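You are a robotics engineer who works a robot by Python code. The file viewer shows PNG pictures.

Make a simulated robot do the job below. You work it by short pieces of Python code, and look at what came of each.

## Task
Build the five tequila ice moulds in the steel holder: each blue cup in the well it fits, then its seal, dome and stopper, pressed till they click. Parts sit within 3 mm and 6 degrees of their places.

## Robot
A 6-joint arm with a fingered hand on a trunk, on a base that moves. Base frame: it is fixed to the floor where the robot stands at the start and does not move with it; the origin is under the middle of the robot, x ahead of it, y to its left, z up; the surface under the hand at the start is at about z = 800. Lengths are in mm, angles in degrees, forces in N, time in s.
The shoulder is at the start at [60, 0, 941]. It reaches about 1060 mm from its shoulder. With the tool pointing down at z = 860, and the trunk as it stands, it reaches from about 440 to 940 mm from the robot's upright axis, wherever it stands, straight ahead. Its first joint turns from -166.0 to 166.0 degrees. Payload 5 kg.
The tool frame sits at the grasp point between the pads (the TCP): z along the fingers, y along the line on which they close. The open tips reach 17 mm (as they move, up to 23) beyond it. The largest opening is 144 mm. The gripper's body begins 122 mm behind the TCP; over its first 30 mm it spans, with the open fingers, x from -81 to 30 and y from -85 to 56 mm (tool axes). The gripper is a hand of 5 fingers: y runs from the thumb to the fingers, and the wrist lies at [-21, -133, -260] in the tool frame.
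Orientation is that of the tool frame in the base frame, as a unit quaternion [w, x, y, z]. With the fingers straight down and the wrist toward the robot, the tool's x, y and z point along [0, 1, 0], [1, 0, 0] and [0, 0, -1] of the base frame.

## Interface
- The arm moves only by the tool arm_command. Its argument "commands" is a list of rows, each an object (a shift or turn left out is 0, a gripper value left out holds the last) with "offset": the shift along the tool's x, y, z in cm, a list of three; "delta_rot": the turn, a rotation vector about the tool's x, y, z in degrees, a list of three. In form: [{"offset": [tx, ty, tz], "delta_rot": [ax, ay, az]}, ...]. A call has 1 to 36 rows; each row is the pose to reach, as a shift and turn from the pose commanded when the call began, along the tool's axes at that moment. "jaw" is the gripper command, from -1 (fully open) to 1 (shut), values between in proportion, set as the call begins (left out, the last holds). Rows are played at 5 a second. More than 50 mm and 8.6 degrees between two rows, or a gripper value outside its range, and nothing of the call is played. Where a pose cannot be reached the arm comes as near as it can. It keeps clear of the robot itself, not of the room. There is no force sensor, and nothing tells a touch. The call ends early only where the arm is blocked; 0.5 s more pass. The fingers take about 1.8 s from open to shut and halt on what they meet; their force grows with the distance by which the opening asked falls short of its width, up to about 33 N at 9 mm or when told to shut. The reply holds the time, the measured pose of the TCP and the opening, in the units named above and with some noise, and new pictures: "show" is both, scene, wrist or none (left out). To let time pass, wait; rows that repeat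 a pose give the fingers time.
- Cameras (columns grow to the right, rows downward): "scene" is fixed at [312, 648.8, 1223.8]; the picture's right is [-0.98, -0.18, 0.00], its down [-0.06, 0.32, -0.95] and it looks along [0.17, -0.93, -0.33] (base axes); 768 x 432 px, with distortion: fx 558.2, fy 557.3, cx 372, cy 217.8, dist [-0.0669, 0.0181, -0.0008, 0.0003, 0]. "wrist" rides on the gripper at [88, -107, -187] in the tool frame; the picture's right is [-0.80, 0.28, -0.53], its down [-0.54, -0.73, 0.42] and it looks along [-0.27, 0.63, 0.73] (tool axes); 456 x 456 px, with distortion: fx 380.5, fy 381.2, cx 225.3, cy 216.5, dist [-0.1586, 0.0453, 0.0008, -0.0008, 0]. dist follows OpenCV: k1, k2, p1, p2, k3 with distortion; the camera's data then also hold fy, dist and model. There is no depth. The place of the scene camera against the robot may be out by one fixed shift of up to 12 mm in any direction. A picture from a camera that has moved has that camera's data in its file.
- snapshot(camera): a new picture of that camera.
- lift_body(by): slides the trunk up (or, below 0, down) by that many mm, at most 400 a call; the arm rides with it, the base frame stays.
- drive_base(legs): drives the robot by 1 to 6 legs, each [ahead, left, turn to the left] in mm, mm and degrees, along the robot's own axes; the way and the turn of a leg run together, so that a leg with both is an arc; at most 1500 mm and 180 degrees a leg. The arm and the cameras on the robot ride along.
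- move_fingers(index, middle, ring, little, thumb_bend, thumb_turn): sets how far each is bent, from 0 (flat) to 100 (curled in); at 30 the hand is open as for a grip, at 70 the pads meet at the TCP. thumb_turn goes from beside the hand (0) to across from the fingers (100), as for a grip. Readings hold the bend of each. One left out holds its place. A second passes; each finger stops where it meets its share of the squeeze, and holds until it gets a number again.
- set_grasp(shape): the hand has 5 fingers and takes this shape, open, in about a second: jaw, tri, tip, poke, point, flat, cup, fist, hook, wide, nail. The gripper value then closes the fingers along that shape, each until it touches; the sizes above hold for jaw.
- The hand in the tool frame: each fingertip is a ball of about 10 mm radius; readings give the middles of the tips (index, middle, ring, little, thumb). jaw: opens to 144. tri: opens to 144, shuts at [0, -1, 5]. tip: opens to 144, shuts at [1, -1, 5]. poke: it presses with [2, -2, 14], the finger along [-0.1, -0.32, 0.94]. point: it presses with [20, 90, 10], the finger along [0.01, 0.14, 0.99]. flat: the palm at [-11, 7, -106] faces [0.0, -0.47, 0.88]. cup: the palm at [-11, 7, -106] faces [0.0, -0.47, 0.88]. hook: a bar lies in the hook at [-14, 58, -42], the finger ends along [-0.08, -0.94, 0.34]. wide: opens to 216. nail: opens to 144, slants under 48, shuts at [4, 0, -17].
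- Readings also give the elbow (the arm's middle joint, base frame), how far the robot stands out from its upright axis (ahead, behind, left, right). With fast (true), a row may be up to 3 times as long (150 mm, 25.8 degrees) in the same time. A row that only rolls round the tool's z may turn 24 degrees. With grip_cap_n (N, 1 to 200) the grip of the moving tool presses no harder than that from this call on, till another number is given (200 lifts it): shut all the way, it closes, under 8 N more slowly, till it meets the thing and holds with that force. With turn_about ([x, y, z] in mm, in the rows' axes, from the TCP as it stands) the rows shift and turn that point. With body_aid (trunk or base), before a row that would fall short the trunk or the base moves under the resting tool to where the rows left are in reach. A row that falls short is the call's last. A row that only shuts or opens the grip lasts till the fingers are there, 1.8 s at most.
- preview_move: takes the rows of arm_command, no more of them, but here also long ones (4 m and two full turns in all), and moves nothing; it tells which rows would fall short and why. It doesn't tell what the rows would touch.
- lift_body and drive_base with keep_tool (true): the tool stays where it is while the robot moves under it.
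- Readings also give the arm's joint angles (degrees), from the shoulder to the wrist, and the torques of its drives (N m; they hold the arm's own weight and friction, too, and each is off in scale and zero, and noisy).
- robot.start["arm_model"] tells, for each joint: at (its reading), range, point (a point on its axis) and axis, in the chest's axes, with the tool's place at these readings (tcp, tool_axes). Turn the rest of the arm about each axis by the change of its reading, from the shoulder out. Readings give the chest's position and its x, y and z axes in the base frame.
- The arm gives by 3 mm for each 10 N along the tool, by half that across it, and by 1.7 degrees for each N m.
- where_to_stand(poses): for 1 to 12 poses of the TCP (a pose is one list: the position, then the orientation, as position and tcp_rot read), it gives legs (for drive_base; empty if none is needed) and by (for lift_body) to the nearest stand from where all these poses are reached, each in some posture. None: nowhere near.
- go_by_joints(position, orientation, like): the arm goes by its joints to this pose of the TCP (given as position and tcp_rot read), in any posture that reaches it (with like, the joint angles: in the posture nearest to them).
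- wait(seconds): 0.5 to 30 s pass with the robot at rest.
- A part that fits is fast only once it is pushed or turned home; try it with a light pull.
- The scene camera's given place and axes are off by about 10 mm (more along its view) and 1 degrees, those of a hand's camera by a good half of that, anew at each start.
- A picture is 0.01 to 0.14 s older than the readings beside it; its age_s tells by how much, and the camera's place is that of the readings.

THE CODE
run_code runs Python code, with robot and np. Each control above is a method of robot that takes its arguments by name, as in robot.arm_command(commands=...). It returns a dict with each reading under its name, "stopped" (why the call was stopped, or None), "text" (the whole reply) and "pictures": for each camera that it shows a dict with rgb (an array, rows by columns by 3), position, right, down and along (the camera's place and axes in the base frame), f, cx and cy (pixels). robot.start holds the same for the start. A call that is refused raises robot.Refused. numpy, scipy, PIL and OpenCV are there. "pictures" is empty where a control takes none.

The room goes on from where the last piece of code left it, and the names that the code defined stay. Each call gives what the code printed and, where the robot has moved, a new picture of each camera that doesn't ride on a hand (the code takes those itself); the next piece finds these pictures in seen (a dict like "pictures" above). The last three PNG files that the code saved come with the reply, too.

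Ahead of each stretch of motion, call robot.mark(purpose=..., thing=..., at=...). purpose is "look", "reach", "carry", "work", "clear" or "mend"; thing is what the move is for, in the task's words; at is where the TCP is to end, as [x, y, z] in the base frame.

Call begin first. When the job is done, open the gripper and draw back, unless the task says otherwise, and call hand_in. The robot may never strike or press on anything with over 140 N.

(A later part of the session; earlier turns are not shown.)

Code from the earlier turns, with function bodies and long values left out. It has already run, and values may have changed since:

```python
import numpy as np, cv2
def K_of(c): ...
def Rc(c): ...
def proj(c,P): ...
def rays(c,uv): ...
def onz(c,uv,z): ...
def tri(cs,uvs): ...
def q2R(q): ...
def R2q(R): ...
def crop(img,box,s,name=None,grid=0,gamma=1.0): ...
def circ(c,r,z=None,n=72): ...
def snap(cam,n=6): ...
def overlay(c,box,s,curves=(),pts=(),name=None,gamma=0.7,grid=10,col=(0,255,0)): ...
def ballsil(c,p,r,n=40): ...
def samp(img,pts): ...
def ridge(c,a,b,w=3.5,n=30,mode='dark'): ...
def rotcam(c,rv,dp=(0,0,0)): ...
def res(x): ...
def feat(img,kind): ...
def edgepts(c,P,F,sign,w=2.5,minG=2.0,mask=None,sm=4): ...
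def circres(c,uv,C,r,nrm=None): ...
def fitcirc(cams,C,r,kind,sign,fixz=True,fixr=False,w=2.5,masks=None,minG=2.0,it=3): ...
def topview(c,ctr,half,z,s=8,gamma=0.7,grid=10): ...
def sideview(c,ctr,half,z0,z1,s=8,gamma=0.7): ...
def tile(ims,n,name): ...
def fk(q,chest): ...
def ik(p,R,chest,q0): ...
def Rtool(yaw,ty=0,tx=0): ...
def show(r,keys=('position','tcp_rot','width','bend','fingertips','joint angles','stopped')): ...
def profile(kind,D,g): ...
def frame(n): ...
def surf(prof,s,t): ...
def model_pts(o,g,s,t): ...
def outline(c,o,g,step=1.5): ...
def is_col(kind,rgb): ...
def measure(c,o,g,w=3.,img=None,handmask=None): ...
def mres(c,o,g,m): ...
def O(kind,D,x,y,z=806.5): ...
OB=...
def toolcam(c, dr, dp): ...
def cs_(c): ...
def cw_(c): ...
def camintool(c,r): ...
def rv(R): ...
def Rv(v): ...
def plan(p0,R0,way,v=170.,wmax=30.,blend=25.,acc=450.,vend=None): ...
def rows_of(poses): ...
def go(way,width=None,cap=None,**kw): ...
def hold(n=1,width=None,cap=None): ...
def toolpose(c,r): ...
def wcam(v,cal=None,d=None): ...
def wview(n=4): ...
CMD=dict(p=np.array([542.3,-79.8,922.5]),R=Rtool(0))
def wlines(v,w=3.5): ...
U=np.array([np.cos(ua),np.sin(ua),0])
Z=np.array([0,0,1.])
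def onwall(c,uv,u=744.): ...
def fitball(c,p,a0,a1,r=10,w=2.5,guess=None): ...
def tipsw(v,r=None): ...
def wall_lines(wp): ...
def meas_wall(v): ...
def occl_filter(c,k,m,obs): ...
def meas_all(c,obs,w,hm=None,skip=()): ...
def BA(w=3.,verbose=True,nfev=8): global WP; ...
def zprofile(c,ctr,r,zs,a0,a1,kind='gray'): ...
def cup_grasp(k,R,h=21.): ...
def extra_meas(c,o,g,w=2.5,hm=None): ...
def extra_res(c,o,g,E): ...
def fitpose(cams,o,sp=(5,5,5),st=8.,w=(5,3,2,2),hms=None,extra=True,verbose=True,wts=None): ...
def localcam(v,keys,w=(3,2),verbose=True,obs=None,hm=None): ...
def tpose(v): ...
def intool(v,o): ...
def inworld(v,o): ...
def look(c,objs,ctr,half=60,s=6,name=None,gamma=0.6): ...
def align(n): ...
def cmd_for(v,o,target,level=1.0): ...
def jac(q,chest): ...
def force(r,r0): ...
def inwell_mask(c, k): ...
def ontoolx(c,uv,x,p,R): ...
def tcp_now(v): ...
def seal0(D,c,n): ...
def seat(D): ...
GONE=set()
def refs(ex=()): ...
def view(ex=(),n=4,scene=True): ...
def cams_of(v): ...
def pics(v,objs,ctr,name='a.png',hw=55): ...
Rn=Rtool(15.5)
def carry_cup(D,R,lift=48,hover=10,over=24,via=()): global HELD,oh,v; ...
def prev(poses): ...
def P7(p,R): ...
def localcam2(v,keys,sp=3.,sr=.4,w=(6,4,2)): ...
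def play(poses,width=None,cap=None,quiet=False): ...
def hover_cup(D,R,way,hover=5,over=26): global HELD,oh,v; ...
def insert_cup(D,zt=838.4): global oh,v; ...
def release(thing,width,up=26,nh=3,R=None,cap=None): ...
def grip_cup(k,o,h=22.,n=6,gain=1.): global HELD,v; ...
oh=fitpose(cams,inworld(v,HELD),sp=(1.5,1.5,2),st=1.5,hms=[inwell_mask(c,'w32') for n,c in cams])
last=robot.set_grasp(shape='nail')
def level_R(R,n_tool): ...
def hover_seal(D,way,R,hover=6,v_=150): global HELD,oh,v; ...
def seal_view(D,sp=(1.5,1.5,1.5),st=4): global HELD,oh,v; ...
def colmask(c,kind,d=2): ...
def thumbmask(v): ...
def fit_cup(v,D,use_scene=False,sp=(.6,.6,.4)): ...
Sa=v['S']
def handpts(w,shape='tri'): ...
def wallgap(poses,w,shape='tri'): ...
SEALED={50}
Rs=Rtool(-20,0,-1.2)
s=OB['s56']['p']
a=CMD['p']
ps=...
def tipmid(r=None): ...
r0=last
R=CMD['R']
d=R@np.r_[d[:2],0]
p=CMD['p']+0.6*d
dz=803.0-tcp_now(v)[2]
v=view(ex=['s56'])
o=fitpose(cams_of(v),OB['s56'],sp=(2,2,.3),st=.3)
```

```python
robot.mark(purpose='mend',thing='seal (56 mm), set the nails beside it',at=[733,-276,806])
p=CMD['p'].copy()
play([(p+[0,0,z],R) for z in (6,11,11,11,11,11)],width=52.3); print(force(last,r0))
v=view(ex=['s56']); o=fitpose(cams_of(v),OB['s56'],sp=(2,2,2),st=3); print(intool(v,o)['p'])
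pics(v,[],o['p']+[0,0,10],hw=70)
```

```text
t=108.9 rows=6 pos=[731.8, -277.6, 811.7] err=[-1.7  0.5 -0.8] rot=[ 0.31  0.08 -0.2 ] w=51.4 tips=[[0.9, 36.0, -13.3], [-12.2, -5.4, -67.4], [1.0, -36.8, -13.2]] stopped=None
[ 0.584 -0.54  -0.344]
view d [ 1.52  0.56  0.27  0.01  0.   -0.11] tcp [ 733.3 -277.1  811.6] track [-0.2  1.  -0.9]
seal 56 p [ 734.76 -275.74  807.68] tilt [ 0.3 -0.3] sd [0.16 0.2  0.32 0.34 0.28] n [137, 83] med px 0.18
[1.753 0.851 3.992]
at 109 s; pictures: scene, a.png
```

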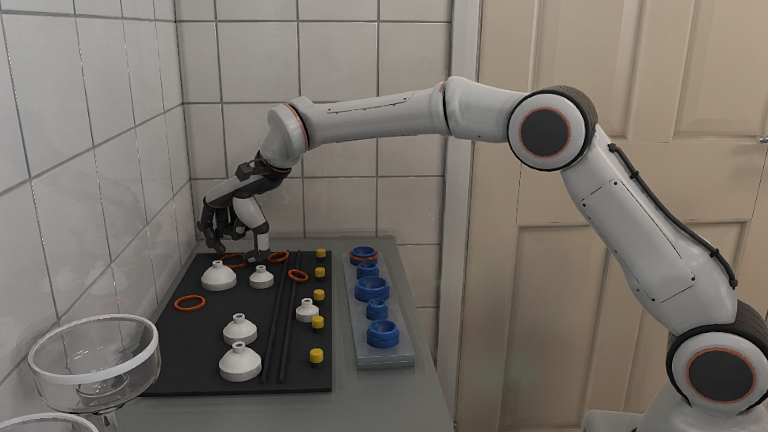

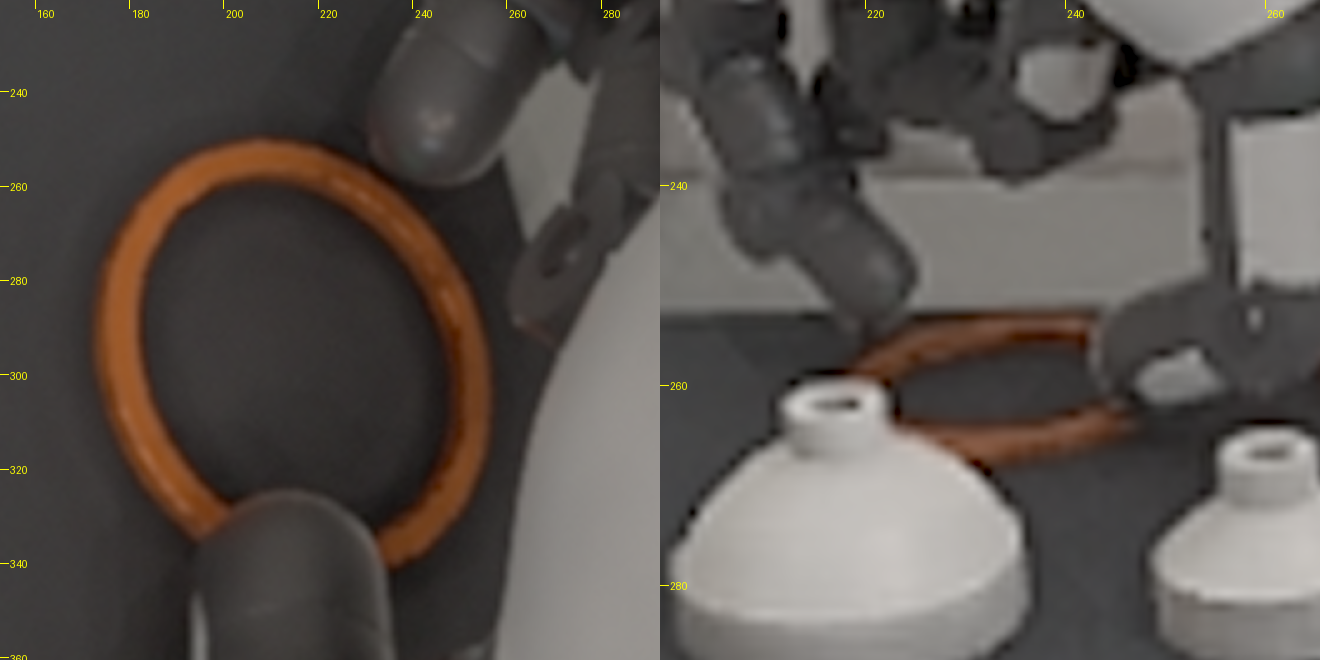

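```python
p=CMD['p']+R@np.array([0.5,0.4,0]); p[2]=CMD['p'][2]
play([(p+[0,0,z],R) for z in (0,0,0,-1.5,-4,-6.5,-8)],width=54.5); print(force(last,r0))
v=view(ex=['s56']); o=fitpose(cams_of(v),o,sp=(2,2,.5),st=1); print(intool(v,o)['p'])
pics(v,[],o['p']+[0,0,10],hw=70)
```

```text
t=110.6 rows=7 pos=[732.5, -277.7, 809.4] err=[-1.5  0.1  4.9] rot=[ 0.08  0.2  -0.2 ] w=54.1 tips=[[1.1, 37.2, -9.6], [-12.7, -5.5, -67.2], [0.2, -38.1, -12.0]] stopped=None
[-2.269  1.353  9.47 ]
view d [ 1.47  1.47  0.27  0.01 -0.   -0.14] tcp [ 734.1 -276.5  809.3] track [0.  1.3 4.8]
seal 56 p [ 734.93 -276.02  807.65] tilt [0.5 0.1] sd [0.14 0.18 0.26 0.32 0.26] n [137, 87] med px 0.16
[0.736 0.605 1.695]
at 111 s; pictures: scene, a.png
```

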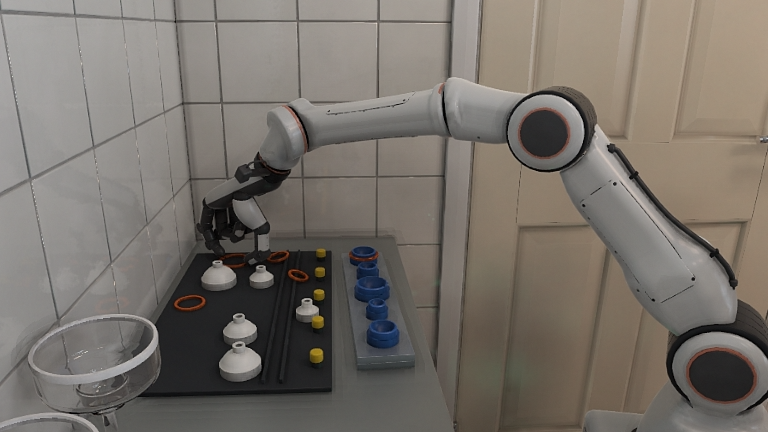

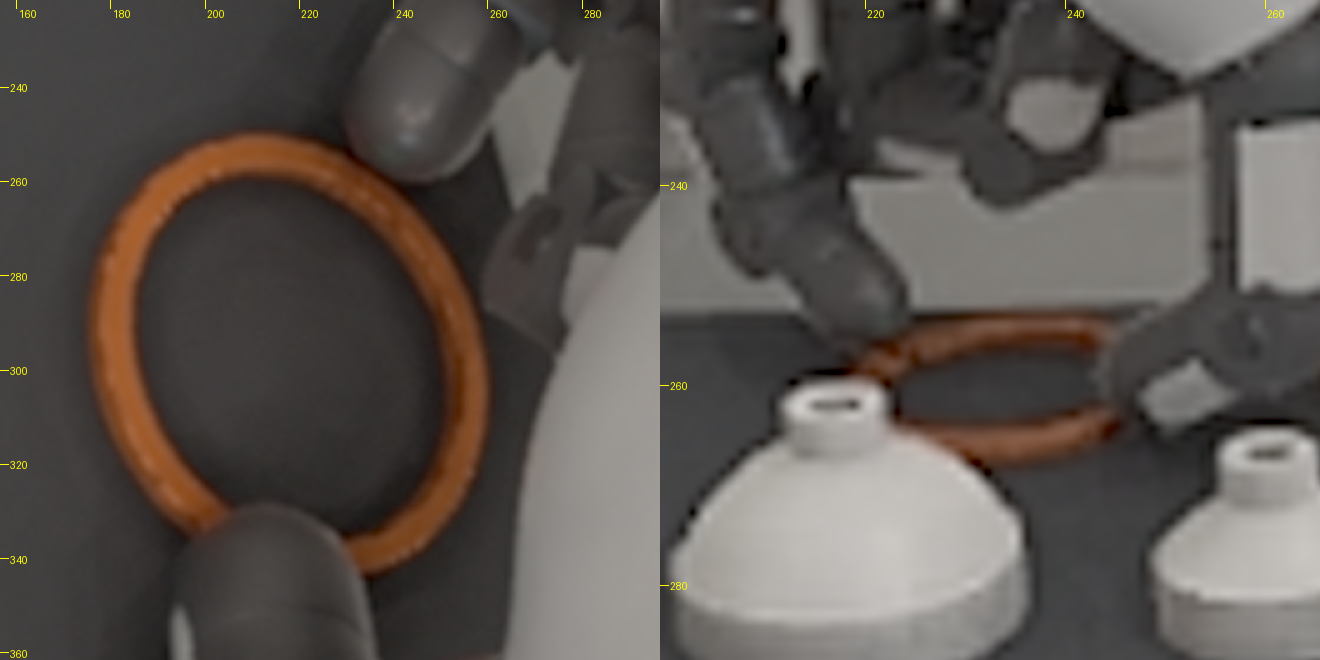

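```python
robot.mark(purpose='reach',thing='seal (56 mm)',at=[734,-276,806])
hold(1,width=0,cap=5); print(force(last,r0))
va=view(ex=['s56']); oa=fitpose(cams_of(va),o,sp=(2,2,1),st=2); print(intool(va,oa)['p'])
pics(va,[],o['p']+[0,0,10],hw=70)
```

```text
t=111.3 rows=1 pos=[733.3, -277.3, 806.1] err=[-0.7  0.5  1.6] rot=[ 0.19 -0.15 -0.27] w=50.6 tips=[[2.0, 34.9, -14.4], [-12.8, -5.5, -68.3], [2.0, -35.7, -14.6]] stopped=None
[1.209 0.27  4.598]
view d [ 0.46  1.08 -1.35 -0.06  0.03 -0.01] tcp [ 734.  -276.7  805.1] track [-0.1  1.   0.5]
seal 56 p [ 736.38 -275.78  807.65] tilt [ 0.4 -0.3] sd [0.16 0.2  0.3  0.35 0.28] n [134, 78] med px 0.18
[ 1.712  1.983 -2.546]
at 111 s; pictures: scene, a.png
```

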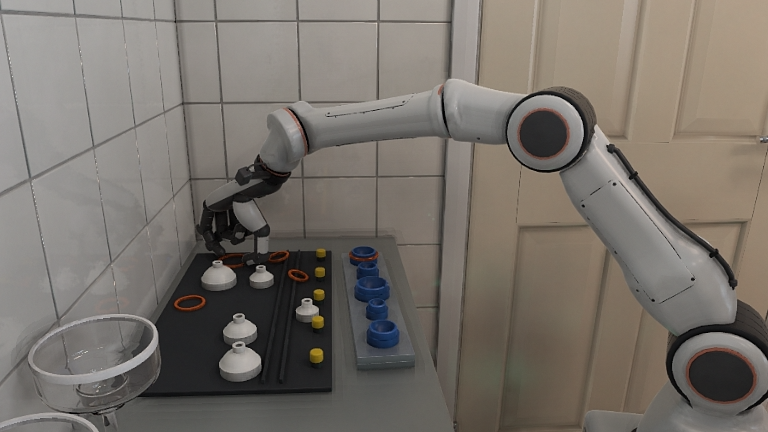

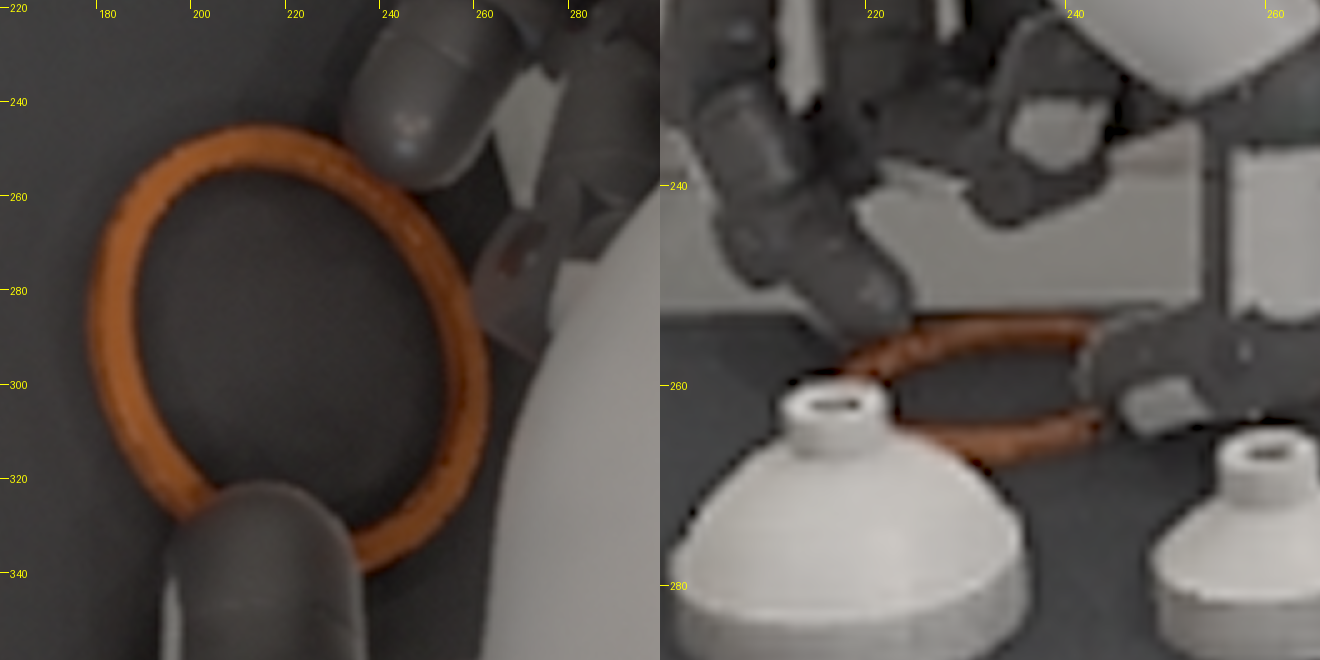

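```python
robot.mark(purpose='carry',thing='seal (56 mm) to its cup',at=[453,-167,828])
p=CMD['p'].copy()
play([(p+[0,0,z],R) for z in (0,2,6,12,18)])
v=view(ex=['s56'])
Hs=intool(va,oa); o1=fitpose(cams_of(v),inworld(v,Hs),sp=(3,3,3),st=8); print(intool(v,o1)['p'])
pics(v,[o1],o['p']+[0,0,10],hw=70)
```

```text
t=112.8 rows=5 pos=[734.0, -278.0, 822.3] err=[-0.  -0.2 -0.2] rot=[ 0.22  0.01 -0.2 ] w=50.0 tips=[[2.0, 35.0, -14.1], [-13.0, -4.2, -81.0], [1.1, -36.0, -15.5]] stopped=None
view d [ 0.93  0.66  0.4   0.02 -0.01 -0.09] tcp [ 734.7 -277.7  822.6] track [0.6 0.  0.1]
seal 56 p [ 736.23 -276.96  824.07] tilt [0.2 0. ] sd [0.14 0.19 0.28 0.34 0.25] n [131, 116] med px 0.11
[ 1.272  1.24  -1.444]
at 113 s; pictures: scene, a.png
```

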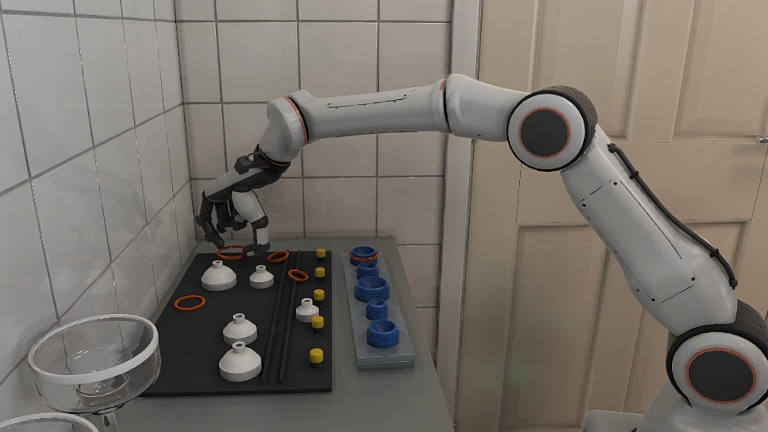

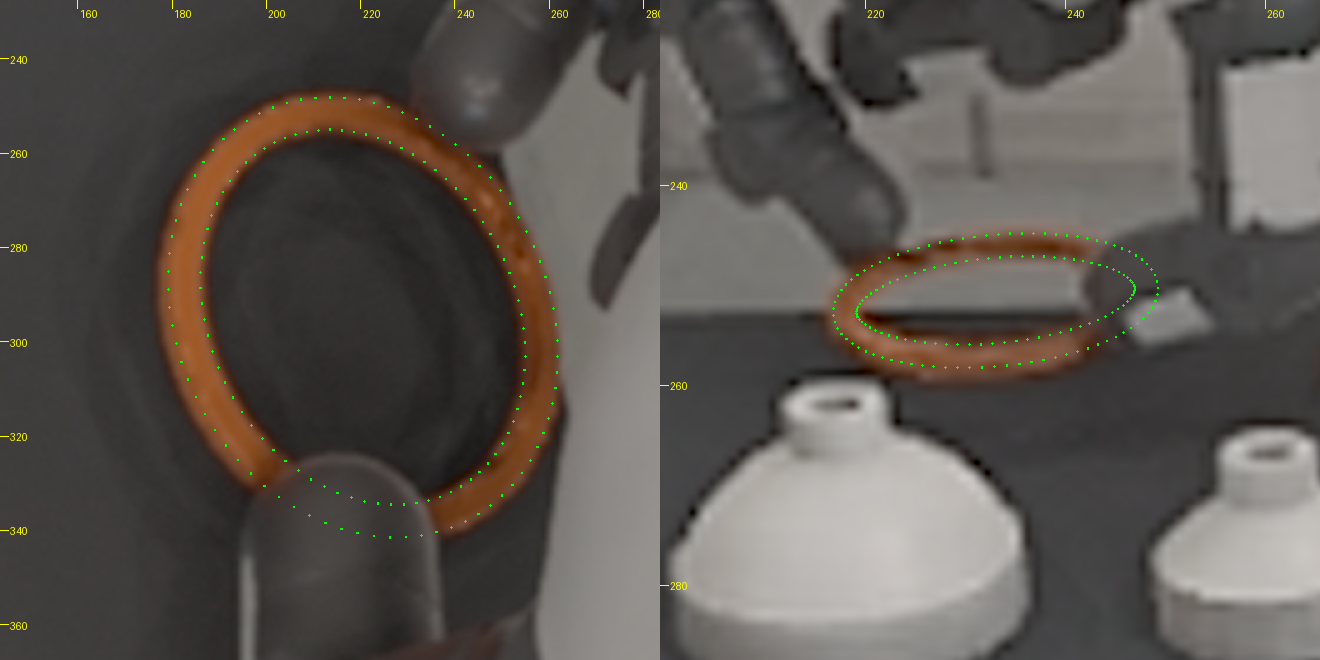

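```python
HELD=intool(v,o1); GONE.add('s56')
a=CMD['p'].copy()
hover_seal(56,[(a+[0,0,34],None)],Rn,hover=6,v_=140)
oc=fit_cup(v,56)
```

```text
t=116.2 rows=15 pos=[451.4, -167.0, 844.3] err=[-1.   1.6  1.9] rot=[-0.08  0.03  0.03] w=50.4 tips=[[2.2, 34.9, -13.7], [-13.0, -4.2, -81.0], [1.1, -36.0, -15.5]] stopped=None
view d [-0.28 -0.78  0.48 -0.02 -0.05 -0.09] tcp [ 450.9 -167.9  844.9] track [-1.6  0.7  2.4]
seal 56 p [ 452.38 -166.18  845.7 ] tilt [-0.2  0.5] sd [0.15 0.08 0.19 0.27 0.28] n [140, 160] med px 0.13
in tool [ 1.249  1.938 -0.783] [ 0.013  0.022 -1.   ] to cup [  0.88  -0.89 -36.2 ]
cup 56 p [ 452.2  -167.75  809.18] tilt [-0.1 -0. ] sd [0.3  0.17 0.34 0.3  0.29] n [49] med px 0.13
at 116 s; pictures: scene, a.png
```

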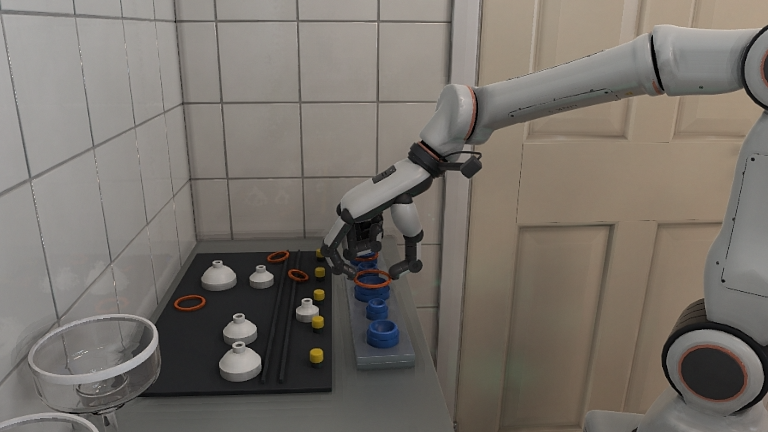

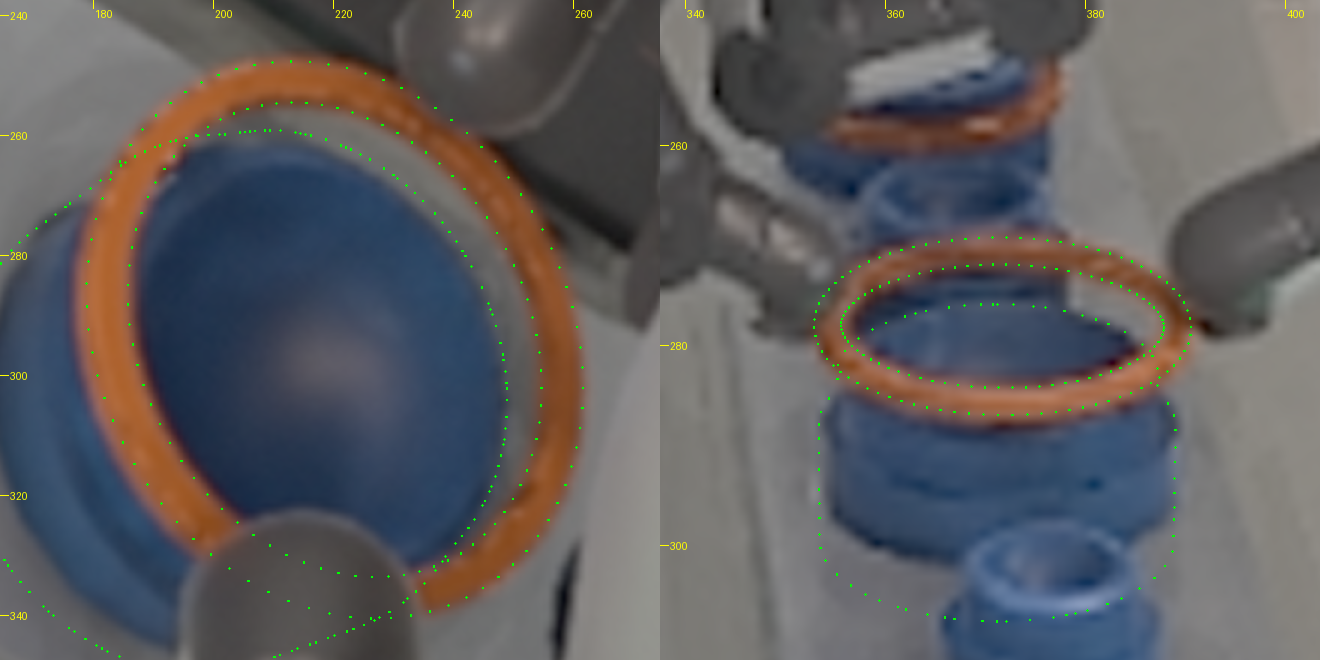

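```python
def set_seal(D,oc,over=2.):
    r0=last; ctr=np.r_[(oc['p'][:2]+OB['w%d'%D]['p'][:2])/2,0]
    p,R=cmd_for(v,oh,ctr+[0,0,839.5],0.9); print(p-CMD['p']); h=CMD['p'][2]-p[2]
    play([(p+[0,0,z],R) for z in (max(1.5,h*0.55),0.5,-2.5,-6,-9,-9.3-over)]); print(force(last,r0))
    seal_view(D,sp=(1.5,1.5,3))
set_seal(56,oc)
```

```text
[ 0.345 -1.225 -6.206]
t=117.6 rows=6 pos=[450.6, -169.5, 829.2] err=[-2.2  0.3  4.3] rot=[-0.05 -0.07 -0.13] w=50.0 tips=[[2.2, 34.9, -13.7], [-13.0, -4.2, -81.0], [1.1, -36.0, -15.5]] stopped=None
[ 2.263 -2.043  6.775]
view d [ 0.23 -0.62 -0.28 -0.03  0.02 -0.02] tcp [ 451.  -169.9  829.1] track [-1.8 -0.1  4.2]
seal 56 p [ 452.41 -168.32  830.62] tilt [-0.6  1.1] sd [0.23 0.1  0.28 0.66 0.55] n [80, 78] med px 0.12
in tool [ 1.22   1.832 -1.488] [ 0.033  0.018 -0.999] to cup [  0.85   1.24 -21.12]
at 118 s; pictures: scene, a.png
```

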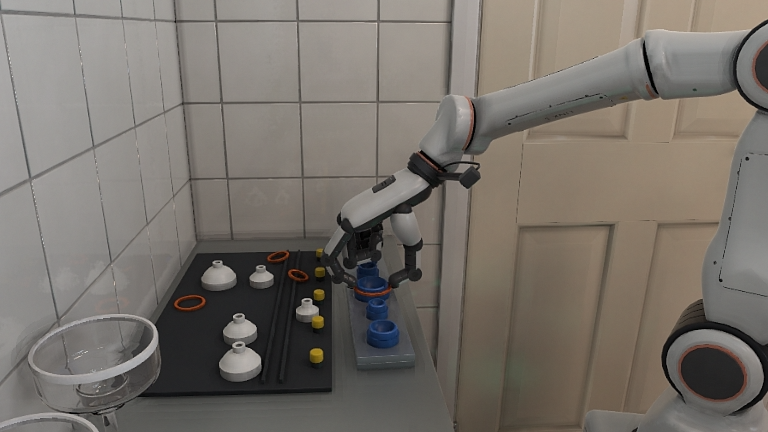

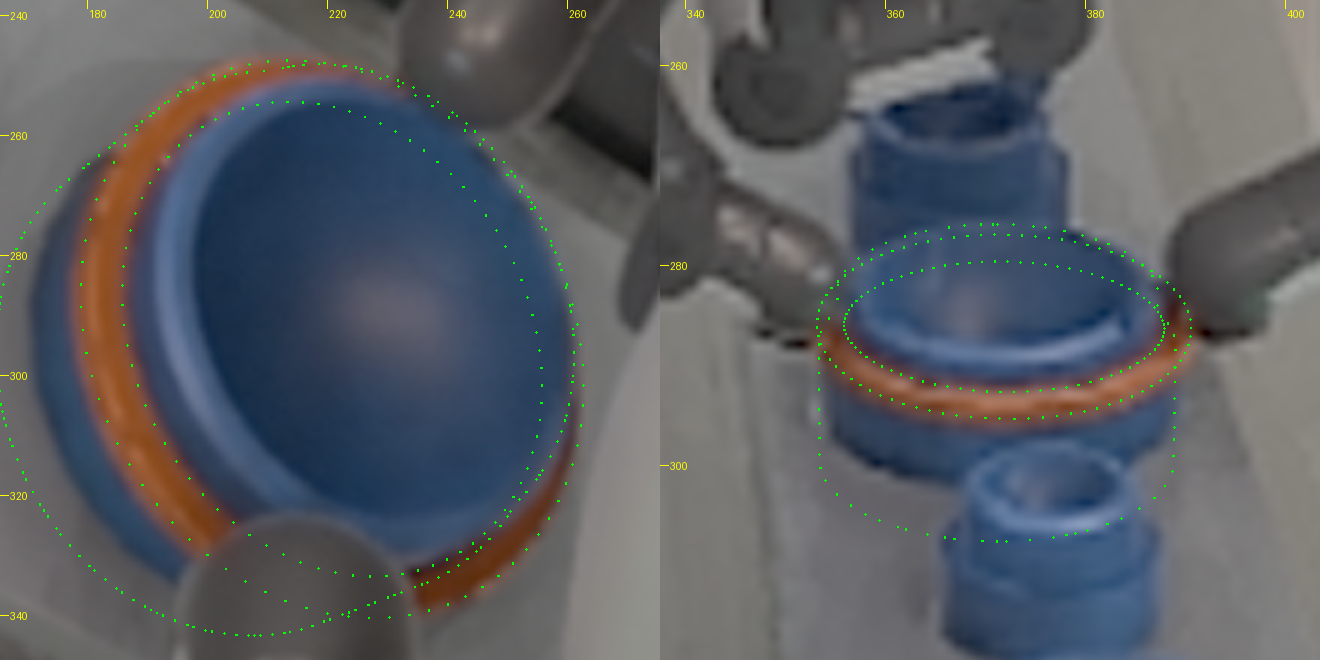

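```python
def done_seal(D,width,up=34):
    p=CMD['p'].copy(); R=CMD['R']
    robot.mark(purpose='clear',thing=f'seal ({D} mm)',at=(p+[0,0,up]).round().tolist())
    play([(p+[0,0,2],R)]*2+plan(p+[0,0,2],R,[(p+[0,0,up],R)],v=130),width=width)
    SEALED.add(D); OB['s%d'%D]=dict(kind='seal',D=D,p=OB['c%d'%D]['p']+[0,0,20.8]); GONE.add('s%d'%D)
done_seal(56,58,up=36)
Rs=Rtool(-52,7,-1.0); s=OB['s44']['p']
robot.mark(purpose='reach',thing='seal (44 mm)',at=[735,-99,804])
a=CMD['p']; b=s-Rs@np.array([1,0,-4.3]); 
ps=plan(a,CMD['R'],[(np.r_[(b-32*U)[:2],862],Rs),(np.r_[(b-4*U)[:2],838],Rs),(np.r_[(b-1*U)[:2],815],Rs)],blend=22,wmax=38,v=160)
print(len(ps),wallgap(ps,47,'nail'),wallgap([(b,Rs)],47,'nail')); play(ps,width=47)
v=view(ex=['s44']); o=fitpose(cams_of(v),OB['s44'],sp=(2,2,.3),st=.3); print(intool(v,o)['p'])
c=cs_(v['S']); p,R=tpose(v); H=handpts(47,'nail')
overlay(c,(110,170,260,330),5,[ballsil(c,R@h[:3]+p,h[3]) for h in H],(),'b.png')
pics(v,[o],o['p']+[0,0,10],hw=90)
```

```text
t=119.2 rows=5 pos=[451.4, -168.2, 861.1] err=[-1.4  1.6  0.2] rot=[ 0.    0.18 -0.13] w=58.3 tips=[[-0.7, 38.6, -6.4], [-13.0, -4.8, -68.2], [0.1, -40.2, -8.1]] stopped=None
13 (16.7, 12, 10) (15.7, 0, 10)
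t=122.4 rows=13 pos=[733.2, -99.5, 814.7] err=[-0.4  0.4 -0.3] rot=[-0.18  0.37 -0.41] w=45.4 tips=[[1.7, 34.6, -16.9], [-13.7, -4.9, -66.6], [1.9, -34.8, -16.4]] stopped=None
view d [ 1.08  0.05 -0.51  0.02 -0.02  0.05] tcp [734.  -99.9 813.9] track [ 0.5  0.1 -1.1]
seal 44 p [734.55 -99.73 807.45] tilt [0.1 0.1] sd [0.08 0.16 0.22 0.27 0.22] n [134, 74] med px 0.16
[-0.24   0.124  6.473]
at 122 s; pictures: scene, b.png, a.png
```

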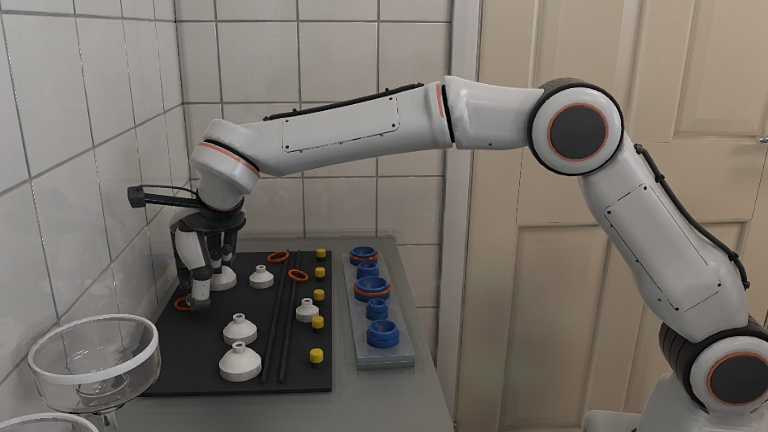

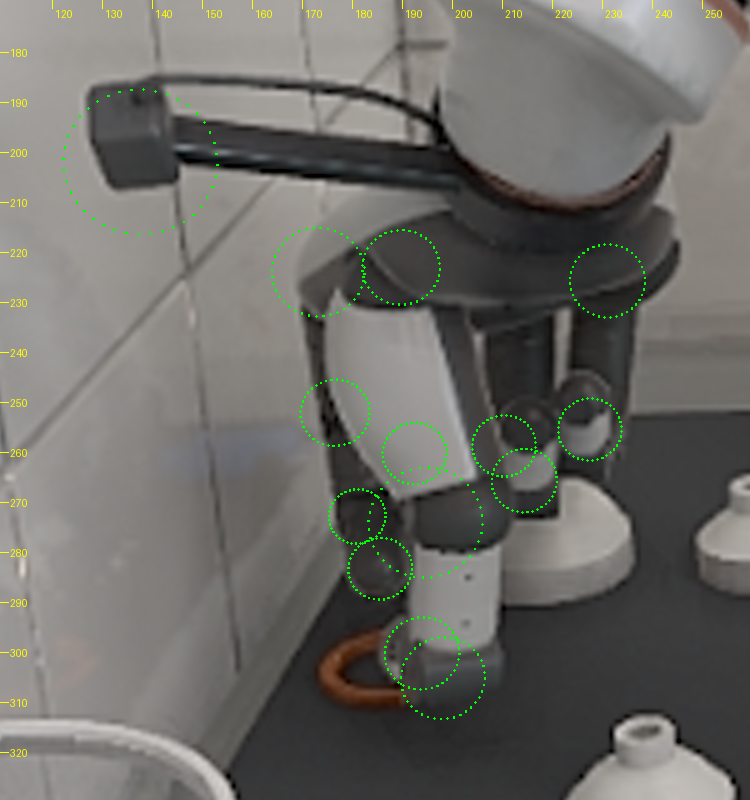

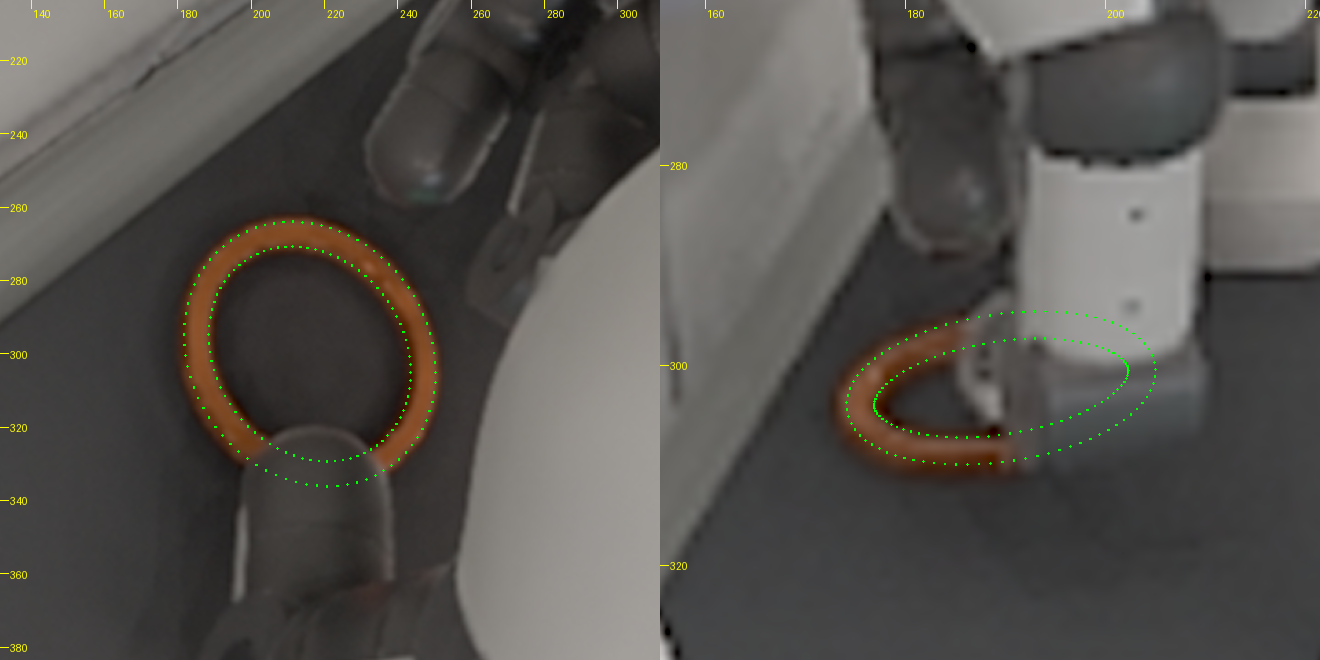

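```python
def grip_seal(k,o,over=2.5,zc=None):
    global v,va,oa,r0
    r0=last; R=CMD['R']; m=tipmid()
    tg=o['p']-R@np.array([m[0]-0.2,m[1]+0.5,m[2]+11.3]); d=tg-tcp_now(v); print('move',d.round(1))
    p=CMD['p']+[d[0],d[1],0]; dz=d[2]-over
    play([(p+[0,0,z],R) for z in (dz*.2,dz*.55,dz*.85,dz)]); print(force(last,r0))
    va=view(ex=[k],scene=False); oa=fitpose(cams_of(va),o,sp=(2,2,.5),st=1); print(intool(va,oa)['p'])
def shut_lift(k,D,o,dirn=Z):
    global v,va,oa,o1,HELD
    hold(1,width=0,cap=5); print(force(last,r0))
    va=view(ex=[k],scene=False); oa=fitpose(cams_of(va),o,sp=(2,2,1),st=2); print(intool(va,oa)['p'])
    robot.mark(purpose='carry',thing=f'seal ({D} mm) to its cup',at=(OB['c%d'%D]['p']+[0,0,17]).round().tolist())
    p=CMD['p'].copy(); R=CMD['R']
    play([(p+z*dirn,R) for z in (2,6,12,18)])
    v=view(ex=[k]); o1=fitpose(cams_of(v),inworld(v,intool(va,oa)),sp=(3,3,3),st=8); HELD=intool(v,o1); print(HELD['p'],HELD['n'])
    pics(v,[o1],o1['p'],hw=70)
grip_seal('s44',o)
shut_lift('s44',44,oa)
```

```text
move [ -0.4  -0.2 -12. ]
t=123.3 rows=4 pos=[732.3, -99.2, 802.7] err=[-0.9  0.9  2.2] rot=[-0.11  0.16 -0.31] w=45.7 tips=[[1.7, 34.6, -16.9], [-13.7, -4.9, -66.6], [1.8, -34.4, -17.4]] stopped=None
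[ 0.387 -0.552  5.433]
view d [ 0.38  0.12 -0.3   0.01 -0.01  0.01] tcp [732.4 -99.4 801.9] track [-0.8  0.7  1.4]
seal 44 p [ 734.05 -100.14  807.75] tilt [ 0.3 -0.8] sd [0.07 0.25 0.35 0.43 0.32] n [148] med px 0.19
[ 1.527  1.68  -5.67 ]
t=124.0 rows=1 pos=[731.7, -99.4, 802.0] err=[-1.5  0.7  1.5] rot=[-0.26  0.23 -0.31] w=40.7 tips=[[2.1, 30.9, -15.6], [-13.7, -4.9, -66.6], [2.1, -31.4, -17.7]] stopped=None
[-0.852 -0.196  5.377]
view d [ 0.4   0.39 -0.65  0.03 -0.03  0.  ] tcp [732.1 -99.4 801.3] track [-1.1  0.8  0.8]
seal 44 p [733.8  -99.36 808.32] tilt [ 0.1 -1.3] sd [0.08 0.33 0.47 0.52 0.4 ] n [134] med px 0.21
[ 2.151  1.156 -6.778]
t=125.2 rows=4 pos=[730.8, -98.9, 817.5] err=[-2.4  1.2 -1. ] rot=[-0.15  0.26 -0.31] w=40.2 tips=[[1.7, 29.9, -17.3], [-13.1, -4.6, -80.9], [2.9, -31.2, -16.9]] stopped=None
view d [ 0.71  0.2  -0.46  0.02 -0.02  0.02] tcp [731.7 -98.9 816.8] track [-1.5  1.2 -1.8]
seal 44 p [733.26 -98.66 822.99] tilt [2.4 1.1] sd [0.07 0.24 0.34 0.51 0.4 ] n [137, 77] med px 0.22
[ 2.136  0.866 -5.988] [ 0.161  0.028 -0.987]
at 125 s; pictures: scene, a.png
```

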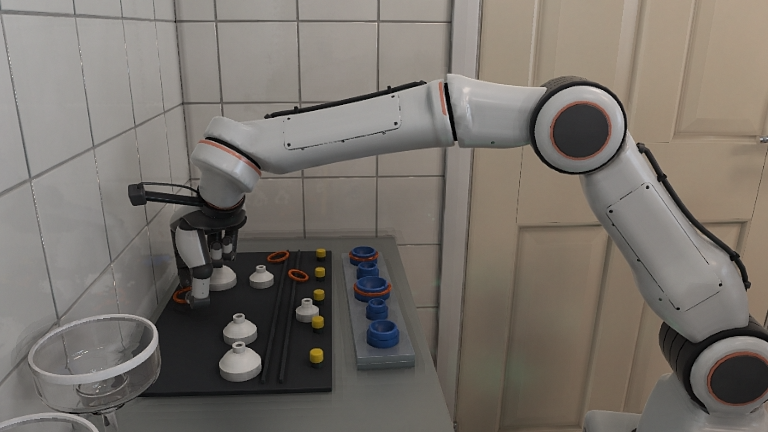

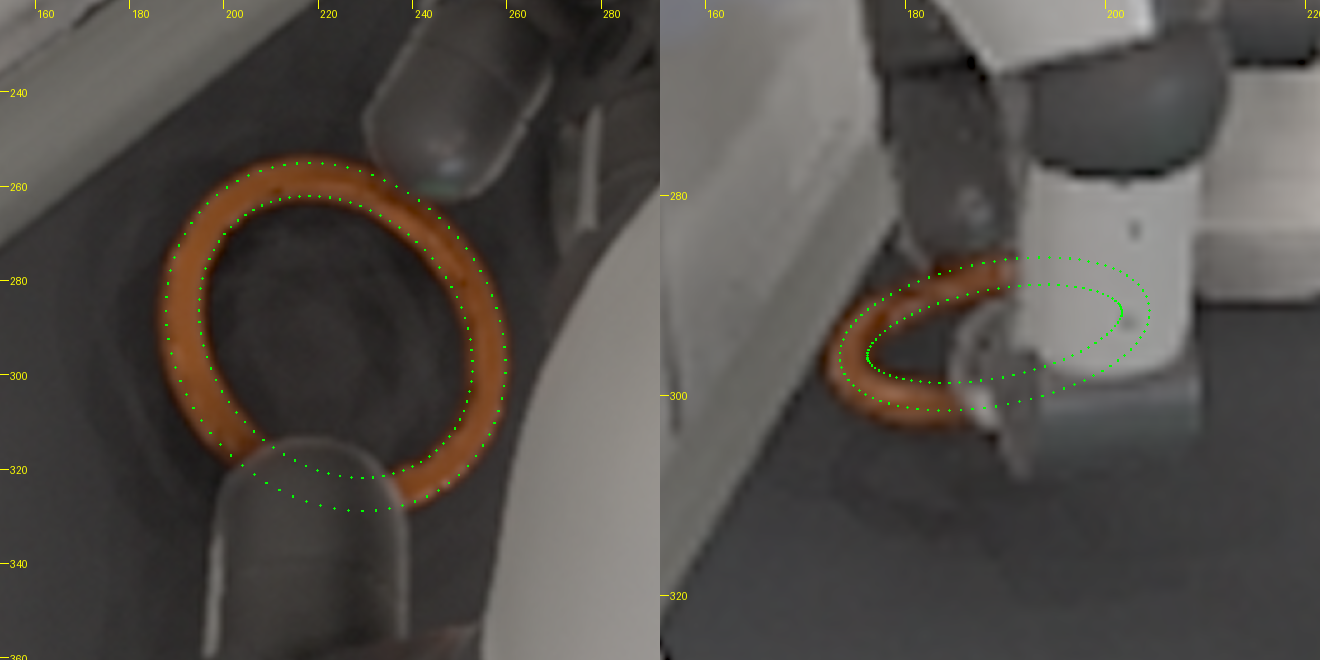

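```python
GONE.add('s44'); a=CMD['p'].copy()
way=[(a+[0,0,36]-16*U,None)]
Rl=level_R(Rn,HELD['n']); print(wallgap(plan(a,CMD['R'],way+[(OB['c44']['p']+[0,0,48],Rl)],blend=20),42,'nail'))
hover_seal(44,way,Rn,hover=7,v_=150)
oc=fit_cup(v,44)
```

```text
(21.3, 0, 10)
t=128.7 rows=16 pos=[412.3, -34.4, 840.7] err=[-1.4  1.7  2.1] rot=[-0.34  0.14 -0.33] w=39.6 tips=[[3.4, 31.0, -14.9], [-13.1, -4.6, -80.9], [2.9, -29.9, -17.5]] stopped=None
view d [ 0.69 -1.23  0.9   0.03 -0.08 -0.09] tcp [413.  -35.9 841.3] track [-0.7  0.2  2.7]
seal 44 p [414.01 -34.09 846.76] tilt [0.5 5.8] sd [0.12 0.06 0.18 0.39 0.4 ] n [138, 160] med px 0.13
in tool [ 2.355  1.614 -5.108] [ 0.251  0.06  -0.966] to cup [  0.07  -0.75 -37.26]
cup 44 p [413.33 -34.12 809.2 ] tilt [-0.1  0.1] sd [0.28 0.16 0.36 0.3  0.29] n [40] med px 0.13
at 129 s; pictures: scene, a.png
```

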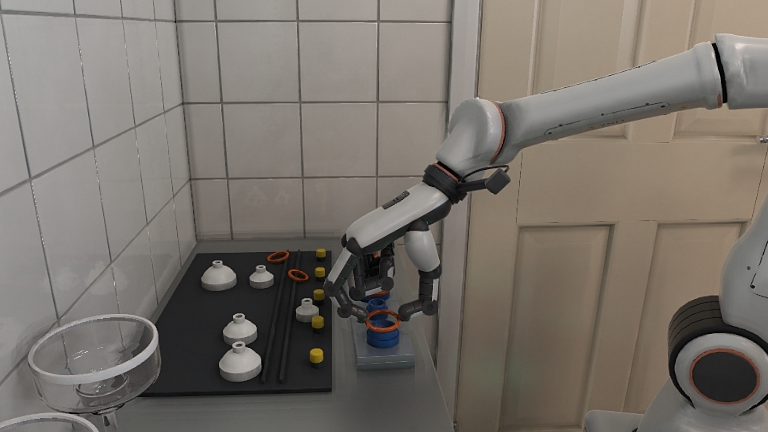

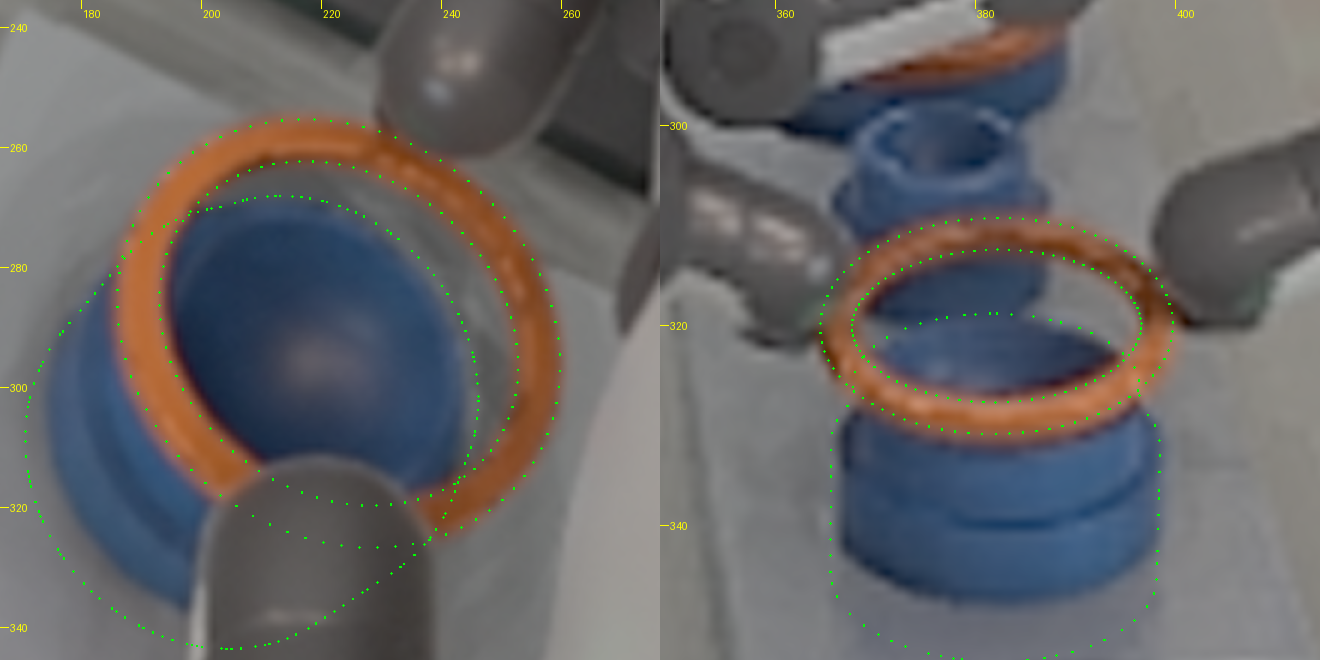

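```python
set_seal(44,oc,over=1.5)
```

```text
[-0.263  0.108 -7.412]
t=130.2 rows=6 pos=[413.8, -35.1, 824.2] err=[0.4 0.9 3.8] rot=[ 0.08  0.14 -0.48] w=40.4 tips=[[3.1, 31.3, -16.5], [-13.1, -4.6, -80.9], [3.3, -29.7, -19.4]] stopped=None
[6.404 2.424 3.639]
view d [-0.3  -0.5  -0.16 -0.01 -0.01  0.02] tcp [413.3 -35.9 824. ] track [-0.1  0.2  3.6]
seal 44 p [414.42 -34.45 830.25] tilt [-1.8  0. ] sd [0.18 0.06 0.26 0.61 0.63] n [80, 84] med px 0.11
in tool [ 2.584  1.773 -5.715] [ 0.254  0.028 -0.967] to cup [ -0.34  -0.39 -20.75]
at 130 s; pictures: scene, a.png
```

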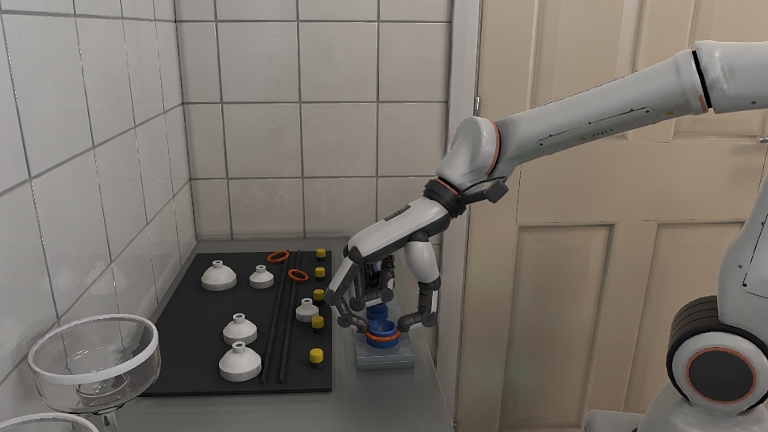

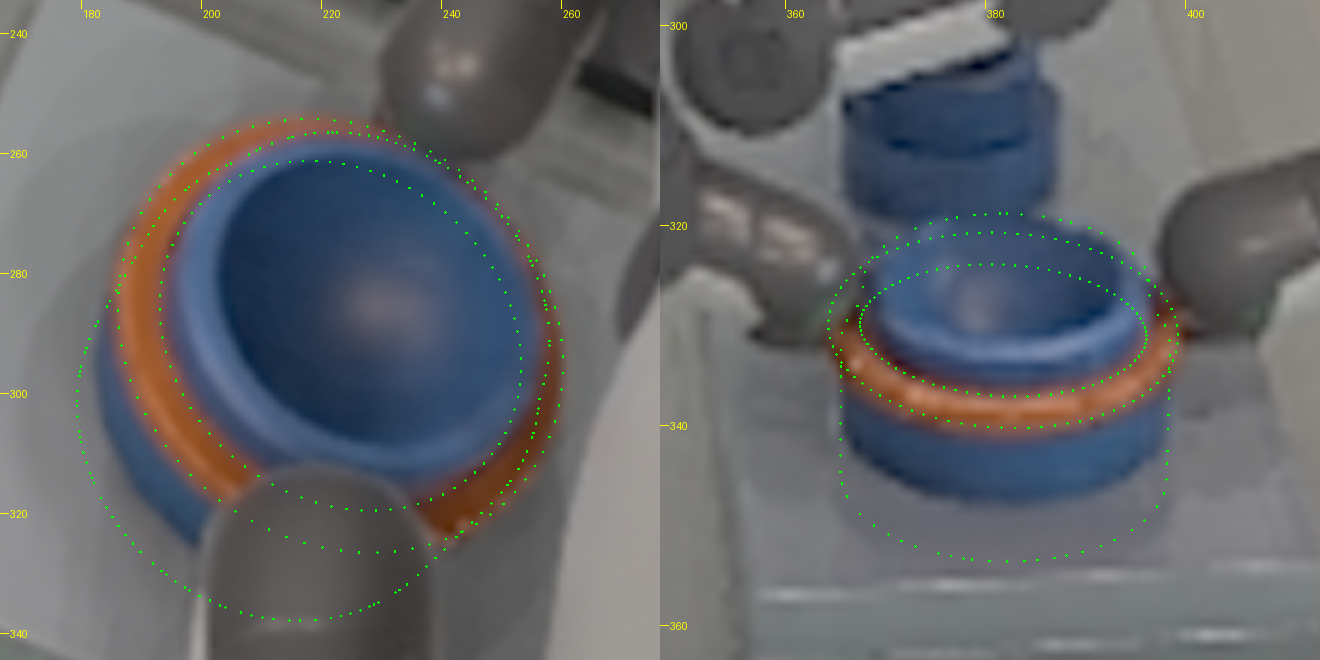

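```python
done_seal(44,48,up=36)
o=OB['s32']; Rs=Rtool(-75.7,19.5,-1.0); print(Rs.T@o['n'])
robot.mark(purpose='reach',thing='seal (32 mm)',at=[595,-223,808])
b=o['p']-Rs@np.array([1.7,0.3,-5.5]); a=CMD['p']
ps=plan(a,CMD['R'],[(b+o['n']*58,Rs),(b+o['n']*14,Rs)],blend=26,wmax=38,v=160)
H=handpts(40,'nail'); print(len(ps),[round(float(((H[:,:3]@R.T+p)[:,2]-H[:,3]).min())) for p,R in ps]); play(ps,width=37)
v=view(ex=['s32']); o=fitpose(cams_of(v),OB['s32'],sp=(2,2,1),st=2); print(intool(v,o)['p'],intool(v,o)['n'])
pics(v,[o],o['p']+[0,0,5],hw=70)
```

```text
t=132.4 rows=5 pos=[412.7, -35.9, 856.7] err=[-0.7  0.1  0.3] rot=[ 0.06  0.28 -0.3 ] w=45.5 tips=[[1.7, 34.4, -15.7], [-13.2, -5.5, -67.2], [1.0, -36.2, -18.2]] stopped=None
[-0.012  0.005 -1.   ]
15 [858, 859, 859, 859, 860, 860, 861, 861, 862, 863, 863, 864, 855, 832, 823]
t=136.5 rows=15 pos=[587.6, -225.8, 818.4] err=[-1.9 -2.  -2.4] rot=[ 0.17  0.14 -0.1 ] w=36.7 tips=[[2.8, 29.0, -16.1], [-13.2, -5.5, -67.2], [2.5, -30.3, -18.1]] stopped=None
view d [ 1.1   0.32 -0.04  0.01  0.03  0.01] tcp [ 588.4 -225.4  818.7] track [-1.1 -1.6 -2.1]
seal 32 p [ 592.66 -223.02  813.58] tilt [-20.1  -1.6] sd [0.08 0.27 0.46 0.77 0.61] n [111, 55] med px 0.24
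[ 2.685 -1.315  6.38 ] [ 0.004 -0.042 -0.999]
at 137 s; pictures: scene, a.png
```

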